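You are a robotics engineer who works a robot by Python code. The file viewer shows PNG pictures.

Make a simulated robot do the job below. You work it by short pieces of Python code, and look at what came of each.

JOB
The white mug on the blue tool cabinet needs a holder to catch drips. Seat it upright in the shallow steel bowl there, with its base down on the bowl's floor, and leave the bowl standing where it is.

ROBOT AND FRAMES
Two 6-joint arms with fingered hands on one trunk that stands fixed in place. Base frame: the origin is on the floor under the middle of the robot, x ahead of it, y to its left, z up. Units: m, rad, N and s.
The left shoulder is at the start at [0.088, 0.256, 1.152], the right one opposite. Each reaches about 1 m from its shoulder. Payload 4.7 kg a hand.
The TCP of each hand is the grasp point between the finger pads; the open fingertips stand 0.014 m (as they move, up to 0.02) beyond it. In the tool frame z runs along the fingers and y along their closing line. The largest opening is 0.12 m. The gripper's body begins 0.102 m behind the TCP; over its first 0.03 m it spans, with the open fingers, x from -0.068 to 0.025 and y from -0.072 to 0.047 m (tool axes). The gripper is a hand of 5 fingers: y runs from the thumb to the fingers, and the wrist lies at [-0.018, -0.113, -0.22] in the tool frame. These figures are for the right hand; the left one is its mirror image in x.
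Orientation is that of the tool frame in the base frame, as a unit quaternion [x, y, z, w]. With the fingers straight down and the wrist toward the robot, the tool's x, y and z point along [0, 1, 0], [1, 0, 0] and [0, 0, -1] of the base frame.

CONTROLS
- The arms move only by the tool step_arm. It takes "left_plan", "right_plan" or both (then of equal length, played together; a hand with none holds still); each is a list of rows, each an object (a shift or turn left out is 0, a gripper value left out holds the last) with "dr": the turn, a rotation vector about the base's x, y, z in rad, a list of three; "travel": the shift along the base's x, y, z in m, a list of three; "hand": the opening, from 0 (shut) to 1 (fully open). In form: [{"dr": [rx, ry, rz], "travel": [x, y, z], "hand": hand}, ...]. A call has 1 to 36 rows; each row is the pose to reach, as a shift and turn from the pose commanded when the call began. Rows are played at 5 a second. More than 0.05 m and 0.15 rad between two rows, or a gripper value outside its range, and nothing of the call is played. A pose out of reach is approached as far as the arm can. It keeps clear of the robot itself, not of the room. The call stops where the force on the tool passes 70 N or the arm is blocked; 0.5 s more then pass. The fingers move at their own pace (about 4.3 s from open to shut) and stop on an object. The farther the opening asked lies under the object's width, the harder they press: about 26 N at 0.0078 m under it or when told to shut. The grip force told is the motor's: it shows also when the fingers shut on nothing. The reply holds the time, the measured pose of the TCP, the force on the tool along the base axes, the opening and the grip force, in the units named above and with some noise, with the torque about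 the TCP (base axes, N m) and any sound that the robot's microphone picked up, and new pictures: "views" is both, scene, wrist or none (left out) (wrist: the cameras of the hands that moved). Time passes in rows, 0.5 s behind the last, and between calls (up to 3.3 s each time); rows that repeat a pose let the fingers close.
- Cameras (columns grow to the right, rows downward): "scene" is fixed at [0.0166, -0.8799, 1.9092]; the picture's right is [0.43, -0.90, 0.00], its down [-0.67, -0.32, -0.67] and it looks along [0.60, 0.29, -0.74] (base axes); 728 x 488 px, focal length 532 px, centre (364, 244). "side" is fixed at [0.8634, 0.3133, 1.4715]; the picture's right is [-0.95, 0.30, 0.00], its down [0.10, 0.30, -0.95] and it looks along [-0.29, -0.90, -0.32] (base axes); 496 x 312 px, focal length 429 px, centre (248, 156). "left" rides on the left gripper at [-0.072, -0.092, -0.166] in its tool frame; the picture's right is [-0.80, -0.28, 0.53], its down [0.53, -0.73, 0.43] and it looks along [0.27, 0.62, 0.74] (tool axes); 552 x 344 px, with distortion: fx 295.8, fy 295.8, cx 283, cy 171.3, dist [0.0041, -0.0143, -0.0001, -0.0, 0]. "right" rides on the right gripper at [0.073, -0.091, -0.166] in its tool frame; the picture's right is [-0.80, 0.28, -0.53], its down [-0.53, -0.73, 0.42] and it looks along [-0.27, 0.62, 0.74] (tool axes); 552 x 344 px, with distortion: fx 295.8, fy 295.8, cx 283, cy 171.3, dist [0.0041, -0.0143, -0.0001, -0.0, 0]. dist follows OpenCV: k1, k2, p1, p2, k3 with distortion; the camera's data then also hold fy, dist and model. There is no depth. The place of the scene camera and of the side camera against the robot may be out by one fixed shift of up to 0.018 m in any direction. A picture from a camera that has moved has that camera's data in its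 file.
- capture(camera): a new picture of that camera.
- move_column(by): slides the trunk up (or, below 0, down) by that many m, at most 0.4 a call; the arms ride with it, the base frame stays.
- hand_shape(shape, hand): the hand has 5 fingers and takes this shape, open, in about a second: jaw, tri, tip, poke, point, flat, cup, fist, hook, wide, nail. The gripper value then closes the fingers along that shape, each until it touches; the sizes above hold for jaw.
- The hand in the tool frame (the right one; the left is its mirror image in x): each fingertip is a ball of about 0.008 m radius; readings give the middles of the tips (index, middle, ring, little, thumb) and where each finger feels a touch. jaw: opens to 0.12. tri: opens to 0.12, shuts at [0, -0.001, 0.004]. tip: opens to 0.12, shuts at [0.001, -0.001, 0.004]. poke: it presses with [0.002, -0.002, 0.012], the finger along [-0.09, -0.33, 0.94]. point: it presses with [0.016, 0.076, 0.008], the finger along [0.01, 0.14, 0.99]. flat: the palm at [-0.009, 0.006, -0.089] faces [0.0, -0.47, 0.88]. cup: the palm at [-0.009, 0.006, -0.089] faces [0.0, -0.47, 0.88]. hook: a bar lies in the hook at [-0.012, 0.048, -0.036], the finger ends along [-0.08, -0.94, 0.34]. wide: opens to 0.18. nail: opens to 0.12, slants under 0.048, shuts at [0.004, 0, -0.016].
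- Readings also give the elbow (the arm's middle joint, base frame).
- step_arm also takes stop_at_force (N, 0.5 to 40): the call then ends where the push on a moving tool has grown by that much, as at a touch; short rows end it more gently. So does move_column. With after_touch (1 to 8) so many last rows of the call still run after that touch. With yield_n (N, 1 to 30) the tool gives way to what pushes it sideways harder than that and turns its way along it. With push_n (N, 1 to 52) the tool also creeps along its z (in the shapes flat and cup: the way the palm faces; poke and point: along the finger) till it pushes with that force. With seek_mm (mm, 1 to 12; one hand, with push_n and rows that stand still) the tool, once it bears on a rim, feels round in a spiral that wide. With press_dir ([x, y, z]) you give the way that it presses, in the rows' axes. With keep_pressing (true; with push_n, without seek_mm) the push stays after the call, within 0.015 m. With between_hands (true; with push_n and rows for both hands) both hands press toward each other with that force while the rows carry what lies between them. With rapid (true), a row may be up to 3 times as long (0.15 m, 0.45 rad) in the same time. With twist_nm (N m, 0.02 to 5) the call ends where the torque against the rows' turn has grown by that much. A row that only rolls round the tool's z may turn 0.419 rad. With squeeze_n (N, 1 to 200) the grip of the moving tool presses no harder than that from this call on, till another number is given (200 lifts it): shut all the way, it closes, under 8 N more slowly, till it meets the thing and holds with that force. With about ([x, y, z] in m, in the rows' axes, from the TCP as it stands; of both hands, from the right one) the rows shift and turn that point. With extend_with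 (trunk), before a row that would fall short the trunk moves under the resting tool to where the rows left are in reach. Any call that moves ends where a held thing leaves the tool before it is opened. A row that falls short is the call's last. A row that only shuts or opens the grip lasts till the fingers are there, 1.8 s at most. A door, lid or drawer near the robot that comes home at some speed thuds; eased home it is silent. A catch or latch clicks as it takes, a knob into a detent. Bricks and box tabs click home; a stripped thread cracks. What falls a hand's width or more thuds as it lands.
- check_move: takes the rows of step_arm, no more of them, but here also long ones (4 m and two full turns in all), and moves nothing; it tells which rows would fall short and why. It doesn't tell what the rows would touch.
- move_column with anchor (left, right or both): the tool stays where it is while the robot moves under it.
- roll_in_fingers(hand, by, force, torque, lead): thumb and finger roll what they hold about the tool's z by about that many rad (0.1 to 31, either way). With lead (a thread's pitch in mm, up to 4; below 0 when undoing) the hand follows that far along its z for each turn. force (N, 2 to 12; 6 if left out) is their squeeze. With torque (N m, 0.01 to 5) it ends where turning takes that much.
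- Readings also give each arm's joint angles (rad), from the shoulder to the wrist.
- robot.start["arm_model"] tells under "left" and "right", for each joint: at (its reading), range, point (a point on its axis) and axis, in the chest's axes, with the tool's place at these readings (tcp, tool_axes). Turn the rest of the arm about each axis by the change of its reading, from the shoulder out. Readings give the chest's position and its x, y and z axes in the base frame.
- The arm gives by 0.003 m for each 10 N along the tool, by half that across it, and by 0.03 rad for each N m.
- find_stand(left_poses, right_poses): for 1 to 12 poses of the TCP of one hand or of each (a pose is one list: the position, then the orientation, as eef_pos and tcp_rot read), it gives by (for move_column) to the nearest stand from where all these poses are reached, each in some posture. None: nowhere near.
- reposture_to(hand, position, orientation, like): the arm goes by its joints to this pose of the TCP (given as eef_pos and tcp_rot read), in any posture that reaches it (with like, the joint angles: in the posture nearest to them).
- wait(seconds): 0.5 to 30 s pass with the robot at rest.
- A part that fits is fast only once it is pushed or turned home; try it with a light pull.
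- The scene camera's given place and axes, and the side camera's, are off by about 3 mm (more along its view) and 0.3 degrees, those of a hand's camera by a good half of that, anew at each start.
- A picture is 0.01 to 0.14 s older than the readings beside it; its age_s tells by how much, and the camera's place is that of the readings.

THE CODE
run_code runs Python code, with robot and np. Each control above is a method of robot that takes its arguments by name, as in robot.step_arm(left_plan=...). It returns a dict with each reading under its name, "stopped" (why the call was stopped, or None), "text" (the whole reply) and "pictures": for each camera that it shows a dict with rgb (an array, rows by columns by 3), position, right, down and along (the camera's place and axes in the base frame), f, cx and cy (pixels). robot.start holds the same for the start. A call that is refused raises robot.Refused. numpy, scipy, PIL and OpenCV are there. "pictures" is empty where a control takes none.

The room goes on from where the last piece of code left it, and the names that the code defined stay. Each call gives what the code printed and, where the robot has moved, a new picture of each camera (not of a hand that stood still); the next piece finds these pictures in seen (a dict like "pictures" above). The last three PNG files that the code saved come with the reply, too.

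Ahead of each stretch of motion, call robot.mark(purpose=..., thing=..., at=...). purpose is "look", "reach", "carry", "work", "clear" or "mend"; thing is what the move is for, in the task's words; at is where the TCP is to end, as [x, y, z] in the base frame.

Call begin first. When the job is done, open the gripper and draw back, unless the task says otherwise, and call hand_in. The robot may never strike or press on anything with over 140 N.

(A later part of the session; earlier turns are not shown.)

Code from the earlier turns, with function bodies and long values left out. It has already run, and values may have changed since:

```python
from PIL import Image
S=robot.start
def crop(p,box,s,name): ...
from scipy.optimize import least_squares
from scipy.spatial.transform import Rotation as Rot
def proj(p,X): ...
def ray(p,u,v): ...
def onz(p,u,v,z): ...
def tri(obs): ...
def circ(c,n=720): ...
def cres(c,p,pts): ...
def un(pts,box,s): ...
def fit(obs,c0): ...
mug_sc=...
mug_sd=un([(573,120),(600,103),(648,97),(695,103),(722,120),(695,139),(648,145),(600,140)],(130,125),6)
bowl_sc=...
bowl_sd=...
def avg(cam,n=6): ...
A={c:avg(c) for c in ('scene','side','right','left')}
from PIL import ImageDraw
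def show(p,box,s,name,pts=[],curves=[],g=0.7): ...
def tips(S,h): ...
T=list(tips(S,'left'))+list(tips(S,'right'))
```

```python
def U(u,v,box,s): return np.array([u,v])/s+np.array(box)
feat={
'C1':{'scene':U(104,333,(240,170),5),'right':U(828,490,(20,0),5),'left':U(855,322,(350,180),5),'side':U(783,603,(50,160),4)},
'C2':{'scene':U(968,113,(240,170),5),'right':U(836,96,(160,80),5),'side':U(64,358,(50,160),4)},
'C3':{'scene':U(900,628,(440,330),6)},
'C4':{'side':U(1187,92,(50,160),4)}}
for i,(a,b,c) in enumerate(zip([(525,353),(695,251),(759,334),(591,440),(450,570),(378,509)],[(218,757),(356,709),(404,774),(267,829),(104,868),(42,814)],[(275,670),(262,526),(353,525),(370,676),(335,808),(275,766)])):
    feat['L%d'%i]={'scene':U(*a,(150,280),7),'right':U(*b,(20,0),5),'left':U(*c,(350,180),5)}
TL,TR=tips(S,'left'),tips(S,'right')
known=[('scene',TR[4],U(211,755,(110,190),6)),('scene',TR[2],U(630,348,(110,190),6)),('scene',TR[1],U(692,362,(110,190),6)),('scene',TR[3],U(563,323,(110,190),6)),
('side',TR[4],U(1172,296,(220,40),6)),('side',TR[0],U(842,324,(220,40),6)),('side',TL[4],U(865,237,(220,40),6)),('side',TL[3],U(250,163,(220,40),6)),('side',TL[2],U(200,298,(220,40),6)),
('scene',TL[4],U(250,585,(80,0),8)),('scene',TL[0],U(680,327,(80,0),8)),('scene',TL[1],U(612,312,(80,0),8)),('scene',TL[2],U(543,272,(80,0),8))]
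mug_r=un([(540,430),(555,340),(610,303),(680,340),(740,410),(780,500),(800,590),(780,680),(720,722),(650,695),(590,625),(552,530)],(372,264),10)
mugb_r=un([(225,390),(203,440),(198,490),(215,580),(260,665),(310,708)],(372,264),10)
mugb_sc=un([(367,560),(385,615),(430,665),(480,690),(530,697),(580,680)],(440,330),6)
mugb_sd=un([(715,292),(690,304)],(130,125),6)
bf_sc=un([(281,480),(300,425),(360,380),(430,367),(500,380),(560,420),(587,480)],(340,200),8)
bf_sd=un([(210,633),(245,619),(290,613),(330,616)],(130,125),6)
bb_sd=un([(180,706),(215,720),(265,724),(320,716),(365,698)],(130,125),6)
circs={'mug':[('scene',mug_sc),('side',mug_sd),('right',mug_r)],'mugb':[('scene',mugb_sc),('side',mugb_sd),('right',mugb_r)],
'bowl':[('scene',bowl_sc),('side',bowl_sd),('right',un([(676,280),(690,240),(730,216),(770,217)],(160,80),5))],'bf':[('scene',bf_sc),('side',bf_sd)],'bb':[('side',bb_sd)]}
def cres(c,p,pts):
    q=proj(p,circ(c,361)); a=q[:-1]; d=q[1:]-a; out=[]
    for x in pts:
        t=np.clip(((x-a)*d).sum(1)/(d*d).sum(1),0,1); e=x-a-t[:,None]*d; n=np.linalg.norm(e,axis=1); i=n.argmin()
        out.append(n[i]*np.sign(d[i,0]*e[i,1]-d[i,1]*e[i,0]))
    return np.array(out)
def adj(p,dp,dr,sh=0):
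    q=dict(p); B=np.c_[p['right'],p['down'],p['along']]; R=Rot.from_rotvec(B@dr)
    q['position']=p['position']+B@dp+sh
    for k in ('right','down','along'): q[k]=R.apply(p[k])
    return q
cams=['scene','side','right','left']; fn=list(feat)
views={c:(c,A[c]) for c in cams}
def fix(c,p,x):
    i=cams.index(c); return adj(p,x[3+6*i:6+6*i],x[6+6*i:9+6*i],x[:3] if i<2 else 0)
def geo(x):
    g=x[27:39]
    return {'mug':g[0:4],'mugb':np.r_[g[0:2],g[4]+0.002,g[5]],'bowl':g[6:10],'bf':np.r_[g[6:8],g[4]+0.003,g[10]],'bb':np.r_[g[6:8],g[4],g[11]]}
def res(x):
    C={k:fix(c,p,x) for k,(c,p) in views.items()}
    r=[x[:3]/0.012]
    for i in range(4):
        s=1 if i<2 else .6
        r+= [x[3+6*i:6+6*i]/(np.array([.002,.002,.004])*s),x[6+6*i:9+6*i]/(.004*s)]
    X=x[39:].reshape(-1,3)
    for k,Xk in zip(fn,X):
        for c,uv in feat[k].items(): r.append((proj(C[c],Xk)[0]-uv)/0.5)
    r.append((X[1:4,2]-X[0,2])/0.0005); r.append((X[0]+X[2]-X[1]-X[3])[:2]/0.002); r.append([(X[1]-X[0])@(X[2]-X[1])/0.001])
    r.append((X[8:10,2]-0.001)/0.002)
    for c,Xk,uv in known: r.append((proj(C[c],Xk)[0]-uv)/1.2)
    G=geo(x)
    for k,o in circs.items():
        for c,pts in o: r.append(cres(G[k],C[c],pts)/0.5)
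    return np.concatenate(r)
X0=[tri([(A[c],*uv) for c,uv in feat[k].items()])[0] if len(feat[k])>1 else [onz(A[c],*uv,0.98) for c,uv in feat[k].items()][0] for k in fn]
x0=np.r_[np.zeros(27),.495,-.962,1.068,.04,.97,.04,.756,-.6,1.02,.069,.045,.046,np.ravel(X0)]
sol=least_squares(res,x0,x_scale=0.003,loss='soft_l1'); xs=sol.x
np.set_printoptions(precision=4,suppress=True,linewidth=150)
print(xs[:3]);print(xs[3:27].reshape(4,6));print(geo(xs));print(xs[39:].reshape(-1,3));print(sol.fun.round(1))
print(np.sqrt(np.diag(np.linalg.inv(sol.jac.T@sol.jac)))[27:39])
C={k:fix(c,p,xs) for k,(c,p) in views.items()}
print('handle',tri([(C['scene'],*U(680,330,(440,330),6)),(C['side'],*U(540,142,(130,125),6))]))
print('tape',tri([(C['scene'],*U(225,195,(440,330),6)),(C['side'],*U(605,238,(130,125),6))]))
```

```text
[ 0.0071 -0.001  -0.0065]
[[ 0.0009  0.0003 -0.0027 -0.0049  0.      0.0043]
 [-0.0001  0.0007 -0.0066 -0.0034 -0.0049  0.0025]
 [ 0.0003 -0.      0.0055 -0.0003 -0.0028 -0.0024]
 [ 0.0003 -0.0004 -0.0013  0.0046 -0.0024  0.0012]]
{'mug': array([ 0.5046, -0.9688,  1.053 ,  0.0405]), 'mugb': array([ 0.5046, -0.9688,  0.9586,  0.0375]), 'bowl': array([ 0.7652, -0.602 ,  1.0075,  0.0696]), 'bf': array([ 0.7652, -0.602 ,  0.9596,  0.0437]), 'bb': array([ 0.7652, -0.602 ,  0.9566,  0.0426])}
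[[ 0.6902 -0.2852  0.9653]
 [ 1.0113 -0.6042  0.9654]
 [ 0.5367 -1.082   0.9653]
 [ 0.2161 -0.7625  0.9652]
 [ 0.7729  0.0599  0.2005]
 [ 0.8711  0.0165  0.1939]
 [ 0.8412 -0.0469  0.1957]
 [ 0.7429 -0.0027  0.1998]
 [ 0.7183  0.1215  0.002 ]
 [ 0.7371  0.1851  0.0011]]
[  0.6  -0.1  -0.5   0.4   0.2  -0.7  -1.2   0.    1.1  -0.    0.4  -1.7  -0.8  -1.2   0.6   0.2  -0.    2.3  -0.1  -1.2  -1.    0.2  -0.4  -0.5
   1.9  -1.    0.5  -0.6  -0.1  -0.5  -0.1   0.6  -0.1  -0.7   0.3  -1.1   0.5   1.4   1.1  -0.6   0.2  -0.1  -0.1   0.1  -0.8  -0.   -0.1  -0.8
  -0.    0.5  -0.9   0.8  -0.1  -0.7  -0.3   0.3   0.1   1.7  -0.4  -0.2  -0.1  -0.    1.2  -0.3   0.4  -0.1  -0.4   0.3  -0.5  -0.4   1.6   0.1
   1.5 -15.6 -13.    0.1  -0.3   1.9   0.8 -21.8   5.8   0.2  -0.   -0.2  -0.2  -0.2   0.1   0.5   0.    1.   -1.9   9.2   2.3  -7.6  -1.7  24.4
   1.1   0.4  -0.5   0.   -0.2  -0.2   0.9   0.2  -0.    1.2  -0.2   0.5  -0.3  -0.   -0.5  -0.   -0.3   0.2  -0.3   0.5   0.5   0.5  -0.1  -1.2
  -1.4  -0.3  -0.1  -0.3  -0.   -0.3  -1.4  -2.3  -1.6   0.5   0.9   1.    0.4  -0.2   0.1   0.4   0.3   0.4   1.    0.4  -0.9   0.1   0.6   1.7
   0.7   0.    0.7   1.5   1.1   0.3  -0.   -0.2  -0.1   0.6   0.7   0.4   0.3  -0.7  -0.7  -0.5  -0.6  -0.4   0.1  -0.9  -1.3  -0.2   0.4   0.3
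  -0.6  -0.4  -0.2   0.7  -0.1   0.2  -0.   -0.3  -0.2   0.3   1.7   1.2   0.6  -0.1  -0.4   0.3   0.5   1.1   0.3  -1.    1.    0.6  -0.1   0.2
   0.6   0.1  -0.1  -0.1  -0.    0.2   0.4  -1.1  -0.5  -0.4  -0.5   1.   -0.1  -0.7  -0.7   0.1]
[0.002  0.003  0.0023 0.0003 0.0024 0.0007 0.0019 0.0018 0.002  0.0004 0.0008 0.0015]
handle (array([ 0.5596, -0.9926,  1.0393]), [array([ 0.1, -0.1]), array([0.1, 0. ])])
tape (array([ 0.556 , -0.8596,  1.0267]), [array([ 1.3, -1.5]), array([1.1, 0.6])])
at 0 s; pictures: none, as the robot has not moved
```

```python
feat['L4']['left']=U(275,766,(350,180),5); feat['L5']['left']=U(207,775,(350,180),5)
known[1]=('scene',TR[1],known[1][2]);known[2]=('scene',TR[2],known[2][2]);known[3]=('scene',TR[0],known[3][2])
sol=least_squares(res,xs,x_scale=0.003,loss='soft_l1'); xs=sol.x
print(xs[:3]);print(xs[3:27].reshape(4,6));print(geo(xs));print(xs[39:].reshape(-1,3)[:4]);print(abs(sol.fun).max())
C={k:fix(c,p,xs) for k,(c,p) in views.items()}
print('handle',tri([(C['scene'],*U(680,330,(440,330),6)),(C['side'],*U(540,142,(130,125),6))]))
print('tape',tri([(C['scene'],*U(225,195,(440,330),6)),(C['side'],*U(605,238,(130,125),6))]))
print('tape corners',onz(C['scene'],*U(145,365,(440,330),6),.957),onz(C['side'],*U(650,382,(130,125),6),.957),onz(C['side'],*U(537,362,(130,125),6),.957))
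print('wall floor',onz(C['scene'],*U(400,10,(240,170),5),0),onz(C['scene'],*U(497,220,(240,170),5),0))
AM=S['arm_model']['right']
def fk(q,cp,ca):
    R=np.eye(3);t=np.zeros(3);pts=[]
    for i in range(7):
        p=np.array(AM['point'][i]);a=np.array(AM['axis'][i]);pts.append(R@p+t)
        if np.linalg.norm(a)<.1: continue
        Ri=Rot.from_rotvec(a/np.linalg.norm(a)*(q[i]-AM['at'][i])).as_matrix()
        t=t+R@(p-Ri@p);R=R@Ri
    B=np.array(ca).T
    return cp+B@(R@np.array(AM['tcp'])+t),Rot.from_matrix(B@R@np.array(AM['tool_axes']).T),np.array([cp+B@p for p in pts])
cp0=np.array(S['chest position']);ca0=S['chest axes'];q0=np.array(S['right_joint angles'])
print(fk(q0,cp0,ca0)[0],fk(q0,cp0,ca0)[1].as_quat(),fk(q0,cp0,ca0)[2])
rg=np.array(AM['range']);rg[2]=[-1e-3,1e-3]
def ik(p,R,q,dz=0):
    def f(q):
        a,b,_=fk(q,cp0+[0,0,dz],ca0); return np.r_[a-p,0.3*(b*R.inv()).as_rotvec()]
    r=least_squares(f,np.clip(q,rg[:,0]+1e-4,rg[:,1]-1e-4),bounds=(rg[:,0],rg[:,1])); return r.x,np.linalg.norm(r.fun)
R0=Rot.from_quat([1,1,0,0])
def ori(yaw,pitch=0,roll=0): return Rot.from_euler('z',yaw,degrees=True)*Rot.from_euler('y',-pitch,degrees=True)*Rot.from_euler('x',roll,degrees=True)*R0
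G=geo(xs)
for dz in (0,.15):
  for yaw in range(-150,61,15):
    a=ik(np.r_[G['mug'][:2],1.02],ori(yaw),q0,dz); b=ik(np.r_[G['bowl'][:2],1.02],ori(yaw),q0,dz)
    print(dz,yaw,a[0].round(2),round(a[1],3),b[0].round(2),round(b[1],3))
```

```text
[ 0.0068 -0.0025 -0.0077]
[[ 0.0004  0.0008  0.0009 -0.0025 -0.002   0.006 ]
 [-0.0002 -0.0003 -0.0038 -0.0024 -0.0031  0.003 ]
 [ 0.0007 -0.0001  0.0049  0.0005 -0.003  -0.0006]
 [ 0.0003 -0.0006  0.0001  0.0013  0.001  -0.0013]]
{'mug': array([ 0.503 , -0.9654,  1.0555,  0.0402]), 'mugb': array([ 0.503 , -0.9654,  0.9615,  0.0372]), 'bowl': array([ 0.7629, -0.6007,  1.0103,  0.0693]), 'bf': array([ 0.7629, -0.6007,  0.9625,  0.0436]), 'bb': array([ 0.7629, -0.6007,  0.9595,  0.0423])}
[[ 0.6888 -0.2855  0.9685]
 [ 1.0074 -0.6029  0.9686]
 [ 0.5348 -1.0773  0.9685]
 [ 0.2167 -0.7595  0.9684]]
2.4388261641041336
handle (array([ 0.5576, -0.989 ,  1.042 ]), [array([ 0.1, -0.2]), array([0.1, 0.1])])
tape (array([ 0.5543, -0.8569,  1.0293]), [array([ 1.4, -1.5]), array([1.1, 0.6])])
tape corners [ 0.525  -0.8487  0.957 ] [ 0.5393 -0.8425  0.957 ] [ 0.5874 -0.886   0.957 ]
wall floor [1.9246 0.3048 0.    ] [1.682  0.0602 0.    ]
[ 0.3249 -0.4387  1.3149] [0.707  0.7072 0.0004 0.0011] [[ 0.0694 -0.192   1.1184]
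 [ 0.0874 -0.2649  1.1272]
 [ 0.056  -0.3746  1.1852]
 [ 0.0019 -0.623   1.3457]
 [ 0.0694 -0.5846  1.4224]
 [ 0.211  -0.4563  1.5349]
 [ 0.2442 -0.4563  1.491 ]]
0 -150 [ 1.27  1.2  -0.    0.19 -0.24 -1.78  1.6 ] 0.044 [ 1.58  0.66  0.    0.05 -0.27 -2.01  2.1 ] 0.046
0 -135 [ 1.24  1.21 -0.    0.25 -0.2  -1.7   1.38] 0.022 [ 1.53  0.65 -0.    0.17 -0.33 -2.    1.85] 0.023
0 -120 [ 1.13  1.24  0.    0.4  -0.06 -1.67  1.15] 0.004 [ 1.46  0.64 -0.    0.33 -0.35 -1.98  1.59] 0.002
0 -105 [ 0.93  1.3   0.    0.65  0.2  -1.68  0.99] 0.0 [ 1.32  0.66  0.    0.64 -0.31 -2.01  1.33] 0.007
0 -90 [ 0.77  1.37  0.    0.8   0.45 -1.61  0.85] 0.0 [ 1.2   0.69  0.    0.91 -0.21 -2.01  1.11] 0.006
0 -75 [ 0.64  1.44  0.    0.87  0.69 -1.49  0.67] 0.0 [ 1.11  0.74  0.    1.1  -0.06 -1.98  0.93] 0.0
0 -60 [ 0.57  1.49  0.    0.86  0.91 -1.37  0.43] 0.0 [ 1.06  0.79  0.    1.2   0.11 -1.91  0.77] 0.0
0 -45 [ 0.56  1.52  0.    0.78  1.11 -1.29  0.11] 0.0 [ 1.01  0.84  0.    1.25  0.3  -1.82  0.6 ] 0.0
0 -30 [ 0.66  1.5   0.    0.62  1.22 -1.3  -0.29] 0.0 [ 0.98  0.9   0.    1.26  0.5  -1.73  0.41] 0.0
0 -15 [ 0.89  1.47  0.    0.36  1.21 -1.37 -0.73] 0.006 [ 0.97  0.94  0.    1.22  0.69 -1.65  0.18] 0.0
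0 0 [ 0.99  1.46 -0.    0.22  1.22 -1.44 -1.05] 0.024 [ 0.98  0.97  0.    1.13  0.86 -1.6  -0.09] 0.0
0 15 [ 1.    1.47  0.    0.2   1.27 -1.54 -1.29] 0.047 [ 1.03  0.98  0.    0.99  1.01 -1.6  -0.39] 0.0
0 30 [ 1.03  1.46 -0.    0.18  1.27 -1.64 -1.52] 0.07 [ 1.12  0.97  0.    0.79  1.09 -1.65 -0.73] 0.0
0 45 [ 1.06  1.45 -0.    0.17  1.22 -1.75 -1.74] 0.092 [ 1.29  0.95  0.    0.45  1.07 -1.71 -1.13] 0.001
0 60 [ 1.09  1.44 -0.    0.17  1.15 -1.86 -1.97] 0.111 [ 1.4   0.93 -0.    0.23  1.01 -1.77 -1.46] 0.018
0.15 -150 [ 1.    1.13 -0.    0.24 -0.02 -1.68  1.73] 0.04 [ 1.34  0.6   0.    0.17 -0.15 -1.94  2.19] 0.04
0.15 -135 [ 0.95  1.13  0.    0.31  0.01 -1.6   1.52] 0.018 [ 1.32  0.59 -0.    0.22 -0.23 -1.88  1.96] 0.019
0.15 -120 [ 0.83  1.16  0.    0.47  0.13 -1.56  1.32] 0.002 [ 1.23  0.59  0.    0.42 -0.26 -1.88  1.71] 0.001
0.15 -105 [ 0.64  1.22  0.    0.72  0.33 -1.53  1.17] 0.0 [ 1.07  0.6   0.    0.78 -0.23 -1.93  1.46] 0.0
0.15 -90 [ 0.5   1.28  0.    0.86  0.52 -1.43  1.02] 0.0 [ 0.97  0.62  0.    0.99 -0.16 -1.89  1.25] 0.0
0.15 -75 [ 0.39  1.33  0.    0.92  0.72 -1.28  0.82] 0.0 [ 0.89  0.66  0.    1.14 -0.05 -1.82  1.06] 0.0
0.15 -60 [ 0.32  1.38  0.    0.92  0.93 -1.14  0.55] 0.0 [ 0.83  0.71  0.    1.24  0.1  -1.73  0.87] 0.0
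0.15 -45 [ 0.3   1.4   0.    0.85  1.15 -1.05  0.18] 0.0 [ 0.78  0.76  0.    1.29  0.27 -1.63  0.68] 0.0
0.15 -30 [ 0.36  1.39  0.    0.7   1.36 -1.05 -0.26] 0.0 [ 0.75  0.82  0.    1.29  0.45 -1.52  0.46] 0.0
0.15 -15 [ 0.51  1.37  0.    0.48  1.48 -1.14 -0.72] 0.005 [ 0.74  0.86  0.    1.25  0.65 -1.43  0.2 ] 0.0
0.15 0 [ 0.63  1.36  0.    0.31  1.52 -1.26 -1.08] 0.021 [ 0.75  0.89  0.    1.16  0.85 -1.38 -0.1 ] 0.0
0.15 15 [ 0.7   1.36  0.    0.22  1.52 -1.37 -1.38] 0.042 [ 0.8   0.91  0.    1.03  1.02 -1.39 -0.43] 0.0
0.15 30 [ 0.74  1.35  0.    0.19  1.49 -1.48 -1.61] 0.065 [ 0.88  0.9   0.    0.84  1.14 -1.45 -0.79] 0.0
0.15 45 [ 0.78  1.35  0.    0.17  1.44 -1.6  -1.83] 0.086 [ 1.03  0.88  0.    0.53  1.16 -1.54 -1.19] 0.0
0.15 60 [ 0.81  1.34 -0.    0.17  1.34 -1.7  -2.05] 0.105 [ 1.16  0.87 -0.    0.29  1.12 -1.62 -1.53] 0.015
at 0 s; pictures: none, as the robot has not moved
```

```python
m=G['mug'];ha=np.arctan2(-0.989-m[1],0.5576-m[0]);print(np.degrees(ha))
hd=np.array([np.cos(ha),np.sin(ha),0]);hn=np.array([-hd[1],hd[0],0])
ztab=G['bb'][2]
prof=np.array([np.r_[m[:2],ztab]+hd*r+[0,0,z] for r,z in [(-.0685,.048),(-.0436,0),(.0436,0),(.0685,.048)]])
show(A['side'],(205,135,265,185),16,'a.png',curves=[circ(G['mug']),circ(G['mugb']),prof],g=1)
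show(C['side'],(205,135,265,185),16,'a.png',curves=[circ(G['mug']),circ(G['mugb']),prof],g=1)
show(C['side'],(138,195,212,252),14,'b.png',curves=[circ(G[k]) for k in ('bowl','bf','bb')],g=.6)
show(C['scene'],(355,215,435,285),12,'c.png',curves=[circ(G[k]) for k in ('bowl','bf','bb')],g=.6)
# wall: paint line seen by both fixed cameras
def plane(p,a,b): n=np.cross(ray(p,*a),ray(p,*b)); return n,n@p['position']
n1,d1=plane(C['scene'],U(688,0,(440,330),6),U(1015,0,(240,170),5));n2,d2=plane(C['side'],U(0,232,(50,160),4),U(690,0,(130,125),6))
for y in (-1,-.6): X=np.linalg.solve([n1,n2,[0,1,0]],[d1,d2,y]);print(X,X[0]-X[1])
for yaw in (-80,-70,-60,-50,-45):
  for z in (1.03,1.12,1.15):
    a=ik(np.r_[G['mug'][:2],z],ori(yaw),q0); b=ik(np.r_[G['bowl'][:2],z],ori(yaw),q0)
    print(yaw,z,a[0].round(2),round(a[1],3),b[0].round(2),round(b[1],3))
```

```text
-23.430242202025134
[ 0.632  -1.      1.0487] 1.6320431969631644
[ 1.0291 -0.6     1.05  ] 1.6291318039092704
-80 1.03 [ 0.71  1.42  0.    0.84  0.59 -1.55  0.72] 0.0 [ 1.16  0.72  0.    1.04 -0.12 -2.    0.98] 0.002
-80 1.12 [ 1.05  1.41  0.    0.67  0.36 -1.62  0.53] 0.0 [ 1.35  0.74  0.    0.88 -0.19 -2.01  0.89] 0.005
-80 1.15 [ 1.2   1.39  0.    0.58  0.24 -1.62  0.46] 0.001 [ 1.42  0.75  0.    0.82 -0.21 -2.01  0.86] 0.003
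-70 1.03 [ 0.64  1.46  0.    0.86  0.75 -1.46  0.58] 0.0 [ 1.11  0.76  0.    1.13 -0.01 -1.97  0.87] 0.0
-70 1.12 [ 1.    1.45  0.    0.69  0.51 -1.57  0.4 ] 0.0 [ 1.3   0.78  0.    1.   -0.07 -2.    0.77] 0.001
-70 1.15 [ 1.15  1.43  0.    0.61  0.39 -1.58  0.32] 0.001 [ 1.36  0.78  0.    0.94 -0.1  -2.    0.74] 0.001
-60 1.03 [ 0.6   1.5   0.    0.85  0.9  -1.39  0.41] 0.0 [ 1.07  0.79  0.    1.19  0.11 -1.92  0.76] 0.0
-60 1.12 [ 0.97  1.48  0.    0.68  0.65 -1.52  0.23] 0.0 [ 1.26  0.81  0.    1.08  0.05 -1.97  0.67] 0.0
-60 1.15 [ 1.13  1.46  0.    0.59  0.52 -1.54  0.16] 0.001 [ 1.32  0.81  0.    1.02  0.03 -1.97  0.63] 0.0
-50 1.03 [ 0.58  1.51  0.    0.81  1.03 -1.33  0.21] 0.0 [ 1.04  0.83  0.    1.23  0.23 -1.87  0.65] 0.0
-50 1.12 [ 0.98  1.49  0.    0.63  0.76 -1.48  0.04] 0.001 [ 1.23  0.85  0.    1.12  0.19 -1.93  0.56] 0.0
-50 1.15 [ 1.15  1.47  0.    0.54  0.63 -1.51 -0.03] 0.002 [ 1.3   0.85  0.    1.06  0.16 -1.94  0.53] 0.0
-45 1.03 [ 0.59  1.52  0.    0.77  1.09 -1.31  0.09] 0.0 [ 1.03  0.85  0.    1.25  0.3  -1.83  0.59] 0.0
-45 1.12 [ 1.    1.5   0.    0.59  0.8  -1.47 -0.07] 0.001 [ 1.21  0.87  0.    1.13  0.25 -1.9   0.51] 0.0
-45 1.15 [ 1.17  1.48  0.    0.5   0.66 -1.49 -0.13] 0.003 [ 1.28  0.87  0.    1.08  0.23 -1.91  0.47] 0.0
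at 0 s; pictures: a.png, b.png, c.png
```

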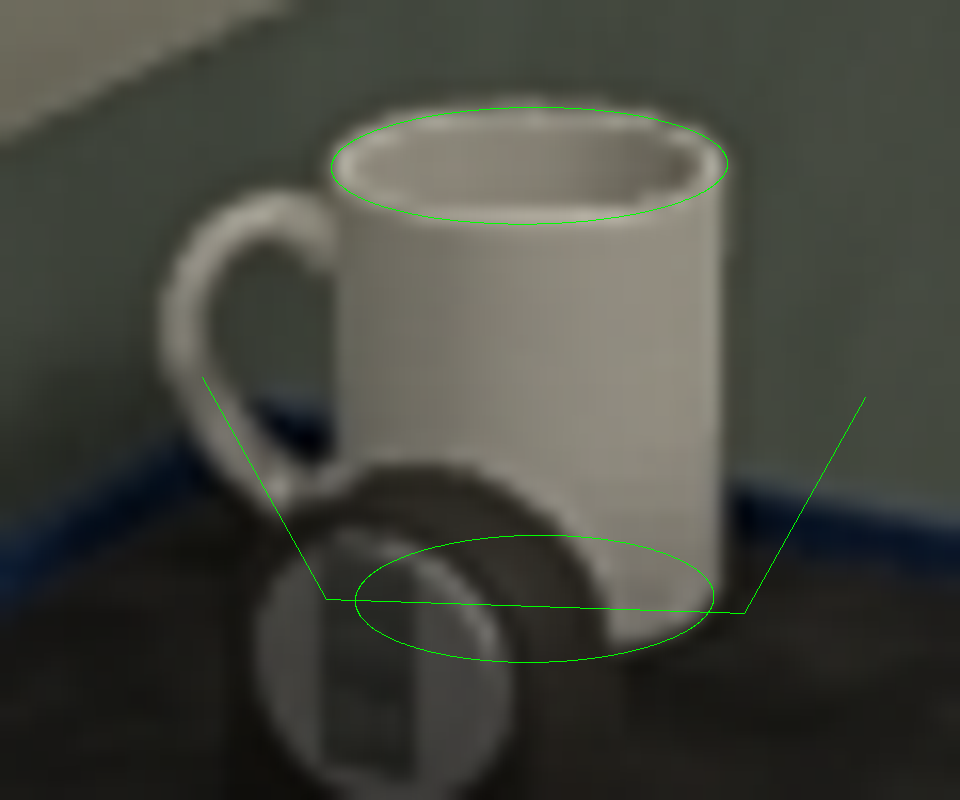

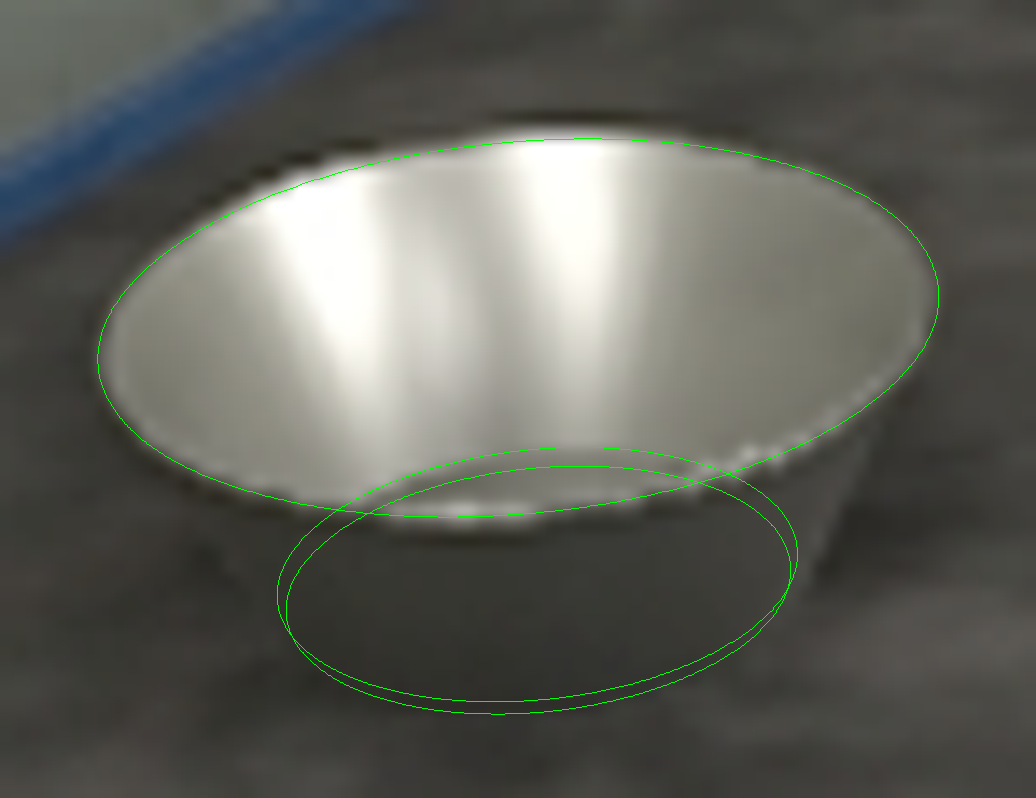

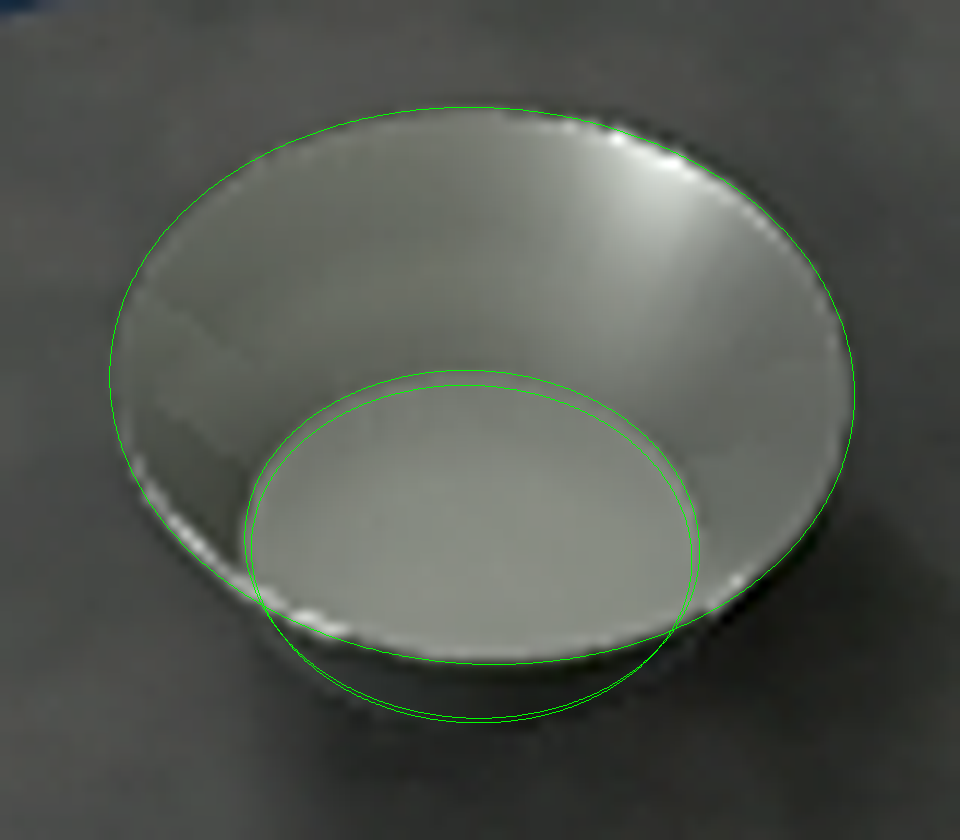

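```python
cmd_p=np.array(S['right_eef_pos']);cmd_R=Rot.from_quat(S['right_tcp_rot'])
def bez(Ps,n=400):
    t=np.linspace(0,1,n)[:,None];Q=[np.array(p,float)[None]+0*t for p in Ps]
    while len(Q)>1: Q=[(1-t)*a+t*b for a,b in zip(Q[:-1],Q[1:])]
    return Q[0]
def ease(n,a=.25):
    t=(np.arange(n)+.5)/n;v=np.minimum(1,np.minimum(t,1-t)/a);v=np.sin(v*np.pi/2);return np.cumsum(v)/v.sum()
def plan(ctrl,R1,n,h0=None,h1=None):
    B=bez([cmd_p]+list(ctrl));L=np.r_[0,np.cumsum(np.linalg.norm(np.diff(B,axis=0),axis=1))]+np.arange(len(B))*1e-12;L/=L[-1]
    rv=(R1*cmd_R.inv()).as_rotvec();rows=[]
    for s in ease(n):
        p=np.array([np.interp(s,L,B[:,i]) for i in range(3)])
        r={'travel':(p-cmd_p).tolist(),'dr':(rv*s).tolist()}
        if h1 is not None:r['hand']=float(h0+(h1-h0)*s)
        rows.append(r)
    return rows
def go(rows,**kw):
    global cmd_p,cmd_R,last
    last=robot.step_arm(right_plan=rows,**kw)
    if last['stopped']: cmd_p=np.array(last['right_eef_pos']);cmd_R=Rot.from_quat(last['right_tcp_rot'])
    else: cmd_p=cmd_p+rows[-1].get('travel',[0,0,0]);cmd_R=Rot.from_rotvec(rows[-1].get('dr',[0,0,0]))*cmd_R
    print('\n'.join(l for l in last['text'].split('\n') if not l.startswith('left')));print('cmd',cmd_p,cmd_R.as_quat())
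    return last
Rg=ori(-72)
gp=np.r_[m[:2],1.034]+Rg.apply([0.004,0,0])
pre=np.r_[gp[:2],1.088]
rows=plan([pre+[-0.02,0.06,0.13],pre],Rg,20,1,0.92)
print(robot.check_move(right_plan=rows)['text'])
q=q0
for r in rows:
    q,e=ik(cmd_p+r['travel'],Rot.from_rotvec(r['dr'])*cmd_R,q);print((cmd_p+r['travel']).round(3),q.round(2),round(e,3),fk(q,cp0,ca0)[2][3].round(2))
b=G['bowl']
ex=[{'travel':(p-cmd_p).tolist(),'dr':(R*cmd_R.inv()).as_rotvec().tolist()} for p,R in [(gp,Rg),(gp+[0,0,.11],Rg),(np.r_[b[:2],1.14],ori(-55)),(np.r_[b[:2],1.035],ori(-55))]]
print(robot.check_move(right_plan=rows+ex)['text'])
print(fk(ik(gp,Rg,q)[0],cp0,ca0)[2])
```

```text
right hand would fall short: row 3, 4, 5, 6, 7, 8, 9, 10, 11, 12, 13, 14, 15, 16, 17, 18, 19, 20 (row 3: the arm can't take that pose from this posture; short by 0.018 m and 0.035 rad; another posture of the arm reaches the last pose; with extend_with the robot looks for a place from which the rows are in reach)
right fingertips at the last pose, as now bent (base frame): [[0.533, -1.024, 1.085], [0.514, -1.03, 1.084], [0.495, -1.037, 1.089], [0.477, -1.041, 1.111], [0.484, -0.896, 1.086]]
[ 0.332 -0.448  1.311] [ 0.96  2.13  0.    2.    2.14 -1.64  0.64] 0.0 [ 0.02 -0.63  1.33]
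[ 0.337 -0.463  1.308] [ 1.03  2.02  0.    1.99  2.06 -1.75  0.7 ] 0.001 [ 0.05 -0.65  1.31]
[ 0.345 -0.488  1.303] [ 1.07  1.94  0.    1.96  1.97 -1.86  0.73] 0.007 [ 0.08 -0.66  1.3 ]
[ 0.356 -0.518  1.296] [ 1.03  1.92 -0.    1.9   1.89 -1.9   0.71] 0.016 [ 0.09 -0.66  1.29]
[ 0.367 -0.552  1.288] [ 0.97  1.92  0.    1.84  1.82 -1.9   0.68] 0.025 [ 0.09 -0.66  1.29]
[ 0.379 -0.586  1.28 ] [ 0.9   1.92 -0.    1.77  1.74 -1.89  0.64] 0.031 [ 0.09 -0.66  1.29]
[ 0.39  -0.62   1.271] [ 0.83  1.92  0.    1.69  1.67 -1.87  0.61] 0.035 [ 0.09 -0.66  1.29]
[ 0.402 -0.654  1.261] [ 0.76  1.92 -0.    1.61  1.61 -1.83  0.58] 0.036 [ 0.09 -0.66  1.29]
[ 0.413 -0.688  1.251] [ 0.68  1.92 -0.    1.54  1.56 -1.79  0.56] 0.035 [ 0.09 -0.66  1.29]
[ 0.425 -0.722  1.24 ] [ 0.61  1.92 -0.    1.46  1.52 -1.73  0.55] 0.031 [ 0.1  -0.66  1.28]
[ 0.436 -0.755  1.228] [ 0.53  1.92  0.    1.39  1.49 -1.66  0.56] 0.025 [ 0.1  -0.66  1.28]
[ 0.447 -0.788  1.216] [ 0.45  1.92  0.    1.33  1.46 -1.59  0.57] 0.017 [ 0.1  -0.66  1.28]
[ 0.458 -0.821  1.202] [ 0.37  1.92 -0.    1.28  1.44 -1.51  0.6 ] 0.007 [ 0.1  -0.66  1.28]
[ 0.469 -0.853  1.186] [ 0.45  1.83 -0.    1.23  1.29 -1.55  0.6 ] 0.002 [ 0.12 -0.67  1.25]
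[ 0.48  -0.883  1.168] [ 0.66  1.67 -0.    1.12  1.02 -1.66  0.54] 0.001 [ 0.16 -0.68  1.2 ]
[ 0.489 -0.912  1.148] [ 0.77  1.58 -0.    1.    0.84 -1.67  0.49] 0.0 [ 0.19 -0.68  1.18]
[ 0.498 -0.936  1.127] [ 0.83  1.51 -0.    0.9   0.71 -1.63  0.47] 0.0 [ 0.22 -0.67  1.17]
[ 0.503 -0.953  1.107] [ 0.87  1.47 -0.    0.81  0.63 -1.59  0.48] 0.0 [ 0.23 -0.67  1.16]
[ 0.506 -0.962  1.093] [ 0.88  1.45 -0.    0.77  0.59 -1.56  0.49] 0.0 [ 0.24 -0.66  1.16]
[ 0.507 -0.964  1.088] [ 0.88  1.44 -0.    0.76  0.57 -1.56  0.49] 0.0 [ 0.24 -0.66  1.16]
right hand would fall short: row 3, 4, 5, 6, 7, 8, 9, 10, 11, 12, 13, 14, 15, 16, 17, 18, 19, 20, 21, 22, 23, 24 (row 3: the arm can't take that pose from this posture; short by 0.018 m and 0.035 rad; another posture of the arm reaches the last pose; with extend_with the robot looks for a place from which the rows are in reach)
right fingertips at the last pose, as now bent (base frame): [[0.806, -0.65, 1.032], [0.79, -0.661, 1.031], [0.774, -0.674, 1.036], [0.758, -0.682, 1.058], [0.722, -0.542, 1.033]]
[[ 0.0694 -0.192   1.1184]
 [ 0.0835 -0.2661  1.1232]
 [ 0.1167 -0.3897  1.1188]
 [ 0.2195 -0.6721  1.1279]
 [ 0.2878 -0.7514  1.159 ]
 [ 0.4549 -0.8618  1.2543]
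 [ 0.4651 -0.8932  1.2103]]
at 0 s; pictures: scene, side
```

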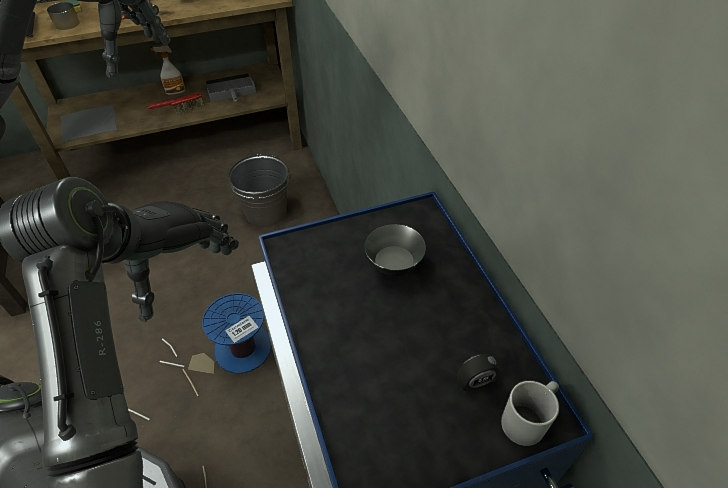

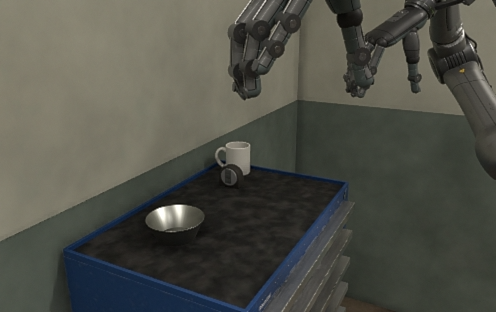

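```python
qpre=q.copy()
def detJ(q):
    p,R,_=fk(q,cp0,ca0);J=[]
    for i in (0,1,3,4,5,6):
        d=np.zeros(7);d[i]=1e-5;p2,R2,_=fk(q+d,cp0,ca0);J.append(np.r_[(p2-p),(R2*R.inv()).as_rotvec()]/1e-5)
    return np.linalg.det(J)
p0,Rf0,_=fk(q0,cp0,ca0);p1,Rf1,_=fk(qpre,cp0,ca0)
rowsj=[]
for s in ease(20):
    qq=q0+(qpre-q0)*s;p,R,pts=fk(qq,cp0,ca0)
    p=p+(1-s)*(cmd_p-p0)+s*(pre-p1)
    R=Rot.from_rotvec((1-s)*(cmd_R*Rf0.inv()).as_rotvec()+s*(Rg*Rf1.inv()).as_rotvec())*R
    rowsj.append({'travel':(p-cmd_p).tolist(),'dr':(R*cmd_R.inv()).as_rotvec().tolist(),'hand':1-.08*s})
    print(p.round(3),(R*R0.inv()).as_euler('ZYX',degrees=True).round(1),round(detJ(qq),4))
print(robot.check_move(right_plan=rowsj)['text'])
print(robot.check_move(right_plan=rowsj+ex)['text'])
```

```text
[ 0.334 -0.446  1.315] [-0.4 -0.6  0.4] 0.0108
[ 0.347 -0.458  1.324] [-1.6 -2.6  0.9] 0.0104
[ 0.367 -0.478  1.336] [-3.8 -5.4  1.9] 0.0095
[ 0.39  -0.506  1.35 ] [-6.9 -8.7  3.2] 0.0081
[ 0.414 -0.539  1.362] [-10.8 -11.6   4.9] 0.0063
[ 0.436 -0.574  1.37 ] [-15.2 -14.    6.8] 0.004
[ 0.457 -0.612  1.373] [-20.  -15.7   8.7] 0.0014
[ 0.475 -0.651  1.372] [-25.  -16.7  10.5] -0.0014
[ 0.491 -0.69   1.365] [-30.2 -16.9  12.1] -0.0045
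[ 0.504 -0.73   1.353] [-35.5 -16.5  13.3] -0.0077
[ 0.515 -0.768  1.335] [-40.6 -15.5  14.1] -0.0109
[ 0.523 -0.806  1.313] [-45.6 -14.   14.3] -0.014
[ 0.528 -0.84   1.285] [-50.4 -12.2  13.8] -0.017
[ 0.531 -0.872  1.253] [-55.  -10.   12.6] -0.0196
[ 0.53  -0.901  1.217] [-59.4  -7.6  10.7] -0.0219
[ 0.526 -0.925  1.179] [-63.5  -5.2   8.2] -0.0236
[ 0.52  -0.944  1.143] [-67.   -3.1   5.3] -0.0246
[ 0.514 -0.956  1.114] [-69.7  -1.4   2.6] -0.025
[ 0.509 -0.962  1.095] [-71.4  -0.4   0.7] -0.0251
[ 0.507 -0.964  1.088] [-72.   0.   0.] -0.0251
every row is in reach
right fingertips at the last pose, as now bent (base frame): [[0.533, -1.024, 1.085], [0.514, -1.03, 1.084], [0.495, -1.037, 1.089], [0.477, -1.041, 1.111], [0.484, -0.896, 1.086]]
right hand would fall short: row 23, 24 (row 23: joint 2 at its end (1 is at the shoulder); short by 0.271 m and 0.175 rad; another posture of the arm reaches the last pose; with extend_with the robot looks for a place from which the rows are in reach)
right fingertips at the last pose, as now bent (base frame): [[0.806, -0.65, 1.032], [0.79, -0.661, 1.031], [0.774, -0.674, 1.036], [0.758, -0.682, 1.058], [0.722, -0.542, 1.033]]
at 0 s; pictures: scene, side
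```

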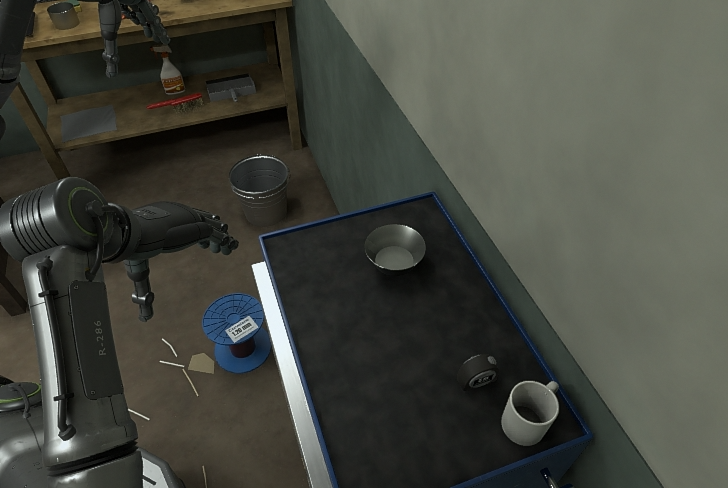

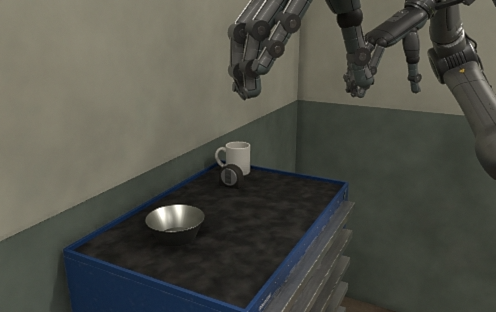

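```python
pre=np.r_[gp[:2],1.125]
qpre,e=ik(pre,Rg,qpre);print(qpre,e)
q=qpre;ok=True
for s in np.linspace(0,1,9):
    p=np.r_[gp[:2],1.14]*(1-s)+s*np.r_[b[:2],1.12]
    q,e=ik(p,ori(-72+17*s),q);print(q.round(2),round(e,4),round(detJ(q),4));ok&=(e<.003 and detJ(q)<-.005)
if ok:
    robot.mark(purpose='reach',thing='white mug',at=gp.tolist())
    like=qpre.copy();like[2]=0
    last=robot.reposture_to(hand='right',position=pre.tolist(),orientation=Rg.as_quat().tolist(),like=like.tolist())
    print(last['text']);cmd_p=pre.copy();cmd_R=Rg;print(cmd_p,Rg.as_quat())
```

```text
[ 1.0454  1.4273 -0.0009  0.6692  0.449  -1.5816  0.4088] 8.662282633898869e-05
[ 1.12  1.42 -0.    0.62  0.39 -1.58  0.37] 0.0001 -0.0215
[ 1.03  1.39 -0.    0.82  0.46 -1.69  0.47] 0.0 -0.0292
[ 1.02  1.34 -0.    0.95  0.46 -1.77  0.54] 0.0 -0.0347
[ 1.03  1.28 -0.    1.04  0.44 -1.83  0.59] 0.0 -0.0394
[ 1.06  1.2  -0.    1.1   0.39 -1.89  0.61] 0.0 -0.0437
[ 1.1   1.11 -0.    1.14  0.33 -1.93  0.62] 0.0 -0.0477
[ 1.14  1.02 -0.    1.15  0.26 -1.95  0.62] 0.0 -0.0514
[ 1.19  0.92 -0.    1.14  0.19 -1.96  0.62] 0.0 -0.0548
[ 1.24  0.83 -0.    1.1   0.12 -1.95  0.61] 0.0 -0.0577
t: 4.9
left_eef_pos: [0.6784, -0.0956, 1.3978]
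left_tcp_rot: [0.707, 0.707, 0.0, -0.001]
left_ft_force: [-0.8, 0.0, -0.1]
left_torque: [0.01, -0.02, 0.01]
left_grip_width: 0.1198
left_finger_force: 0.1
left_shape: jaw
left_fingertips: [[-0.0076, 0.0679, 0.0041], [0.0131, 0.0672, 0.0048], [0.0335, 0.0687, -0.0002], [0.0513, 0.0679, -0.0227], [-0.0002, -0.0689, 0.0034]]
left_joint angles: [2.178, 0.054, 0.0, 0.564, 0.239, -2.005, 0.539]
left_elbow: [0.4088, 0.0808, 1.3741]
right_eef_pos: [0.5071, -0.9632, 1.1252]
right_tcp_rot: [0.987, 0.158, -0.001, 0.0]
right_ft_force: [-0.7, 0.3, -0.3]
right_torque: [0.03, 0.01, -0.03]
right_grip_width: 0.1198
right_finger_force: 0.1
right_shape: jaw
right_fingertips: [[0.0065, 0.0689, 0.004], [-0.0137, 0.0687, 0.0049], [-0.0326, 0.0685, 0.0009], [-0.0511, 0.067, -0.0221], [-0.0003, -0.069, 0.0028]]
right_joint angles: [1.018, 1.443, 0.0, 0.714, 0.48, -1.604, 0.424]
right_elbow: [0.2528, -0.6552, 1.18]
trunk travel left (down, up): [-0.595, 0.345]
chest position: [0.0045, -0.0038, 1.1183]
chest axes: [[1.0, 0.0, -0.004], [0.0, 1.0, 0.0037], [0.004, -0.0037, 1.0]]
[ 0.5068 -0.9641  1.125 ] [0.9877 0.1564 0.     0.    ]
at 5 s; pictures: scene, right, side
```

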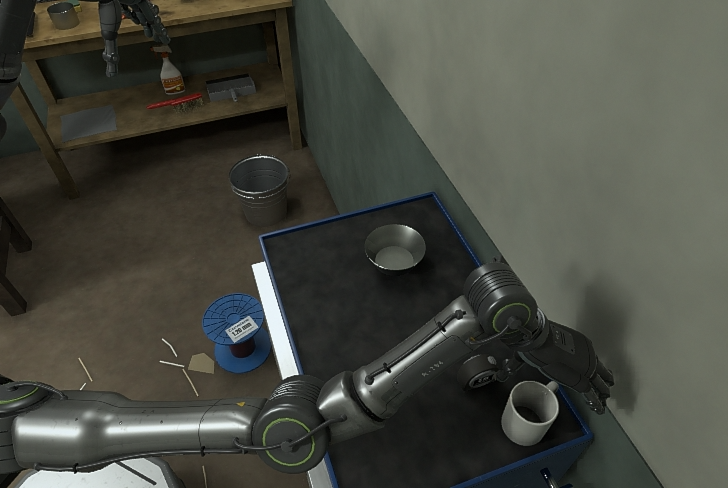

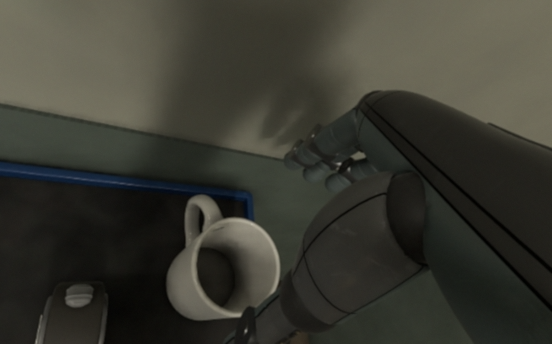

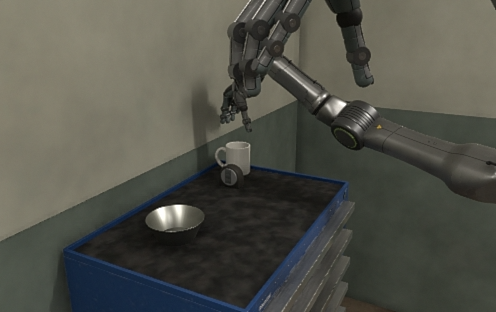

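```python
A2={c:avg(c) for c in ('scene','side','right')}
C2={c:fix(c,A2[c],xs) for c in A2}
T=list(tips(last,'right'))
show(C2['right'],(150,170,310,335),6,'a.png',curves=[circ(G['mug']),circ(G['mugb'])],pts=[xs[39:].reshape(-1,3)[2]])
show(C2['side'],(200,90,280,195),9,'b.png',T)
show(C2['right'],(210,110,400,344),4,'c.png',T)
```

```text
at 5 s; pictures: a.png, b.png, c.png
```

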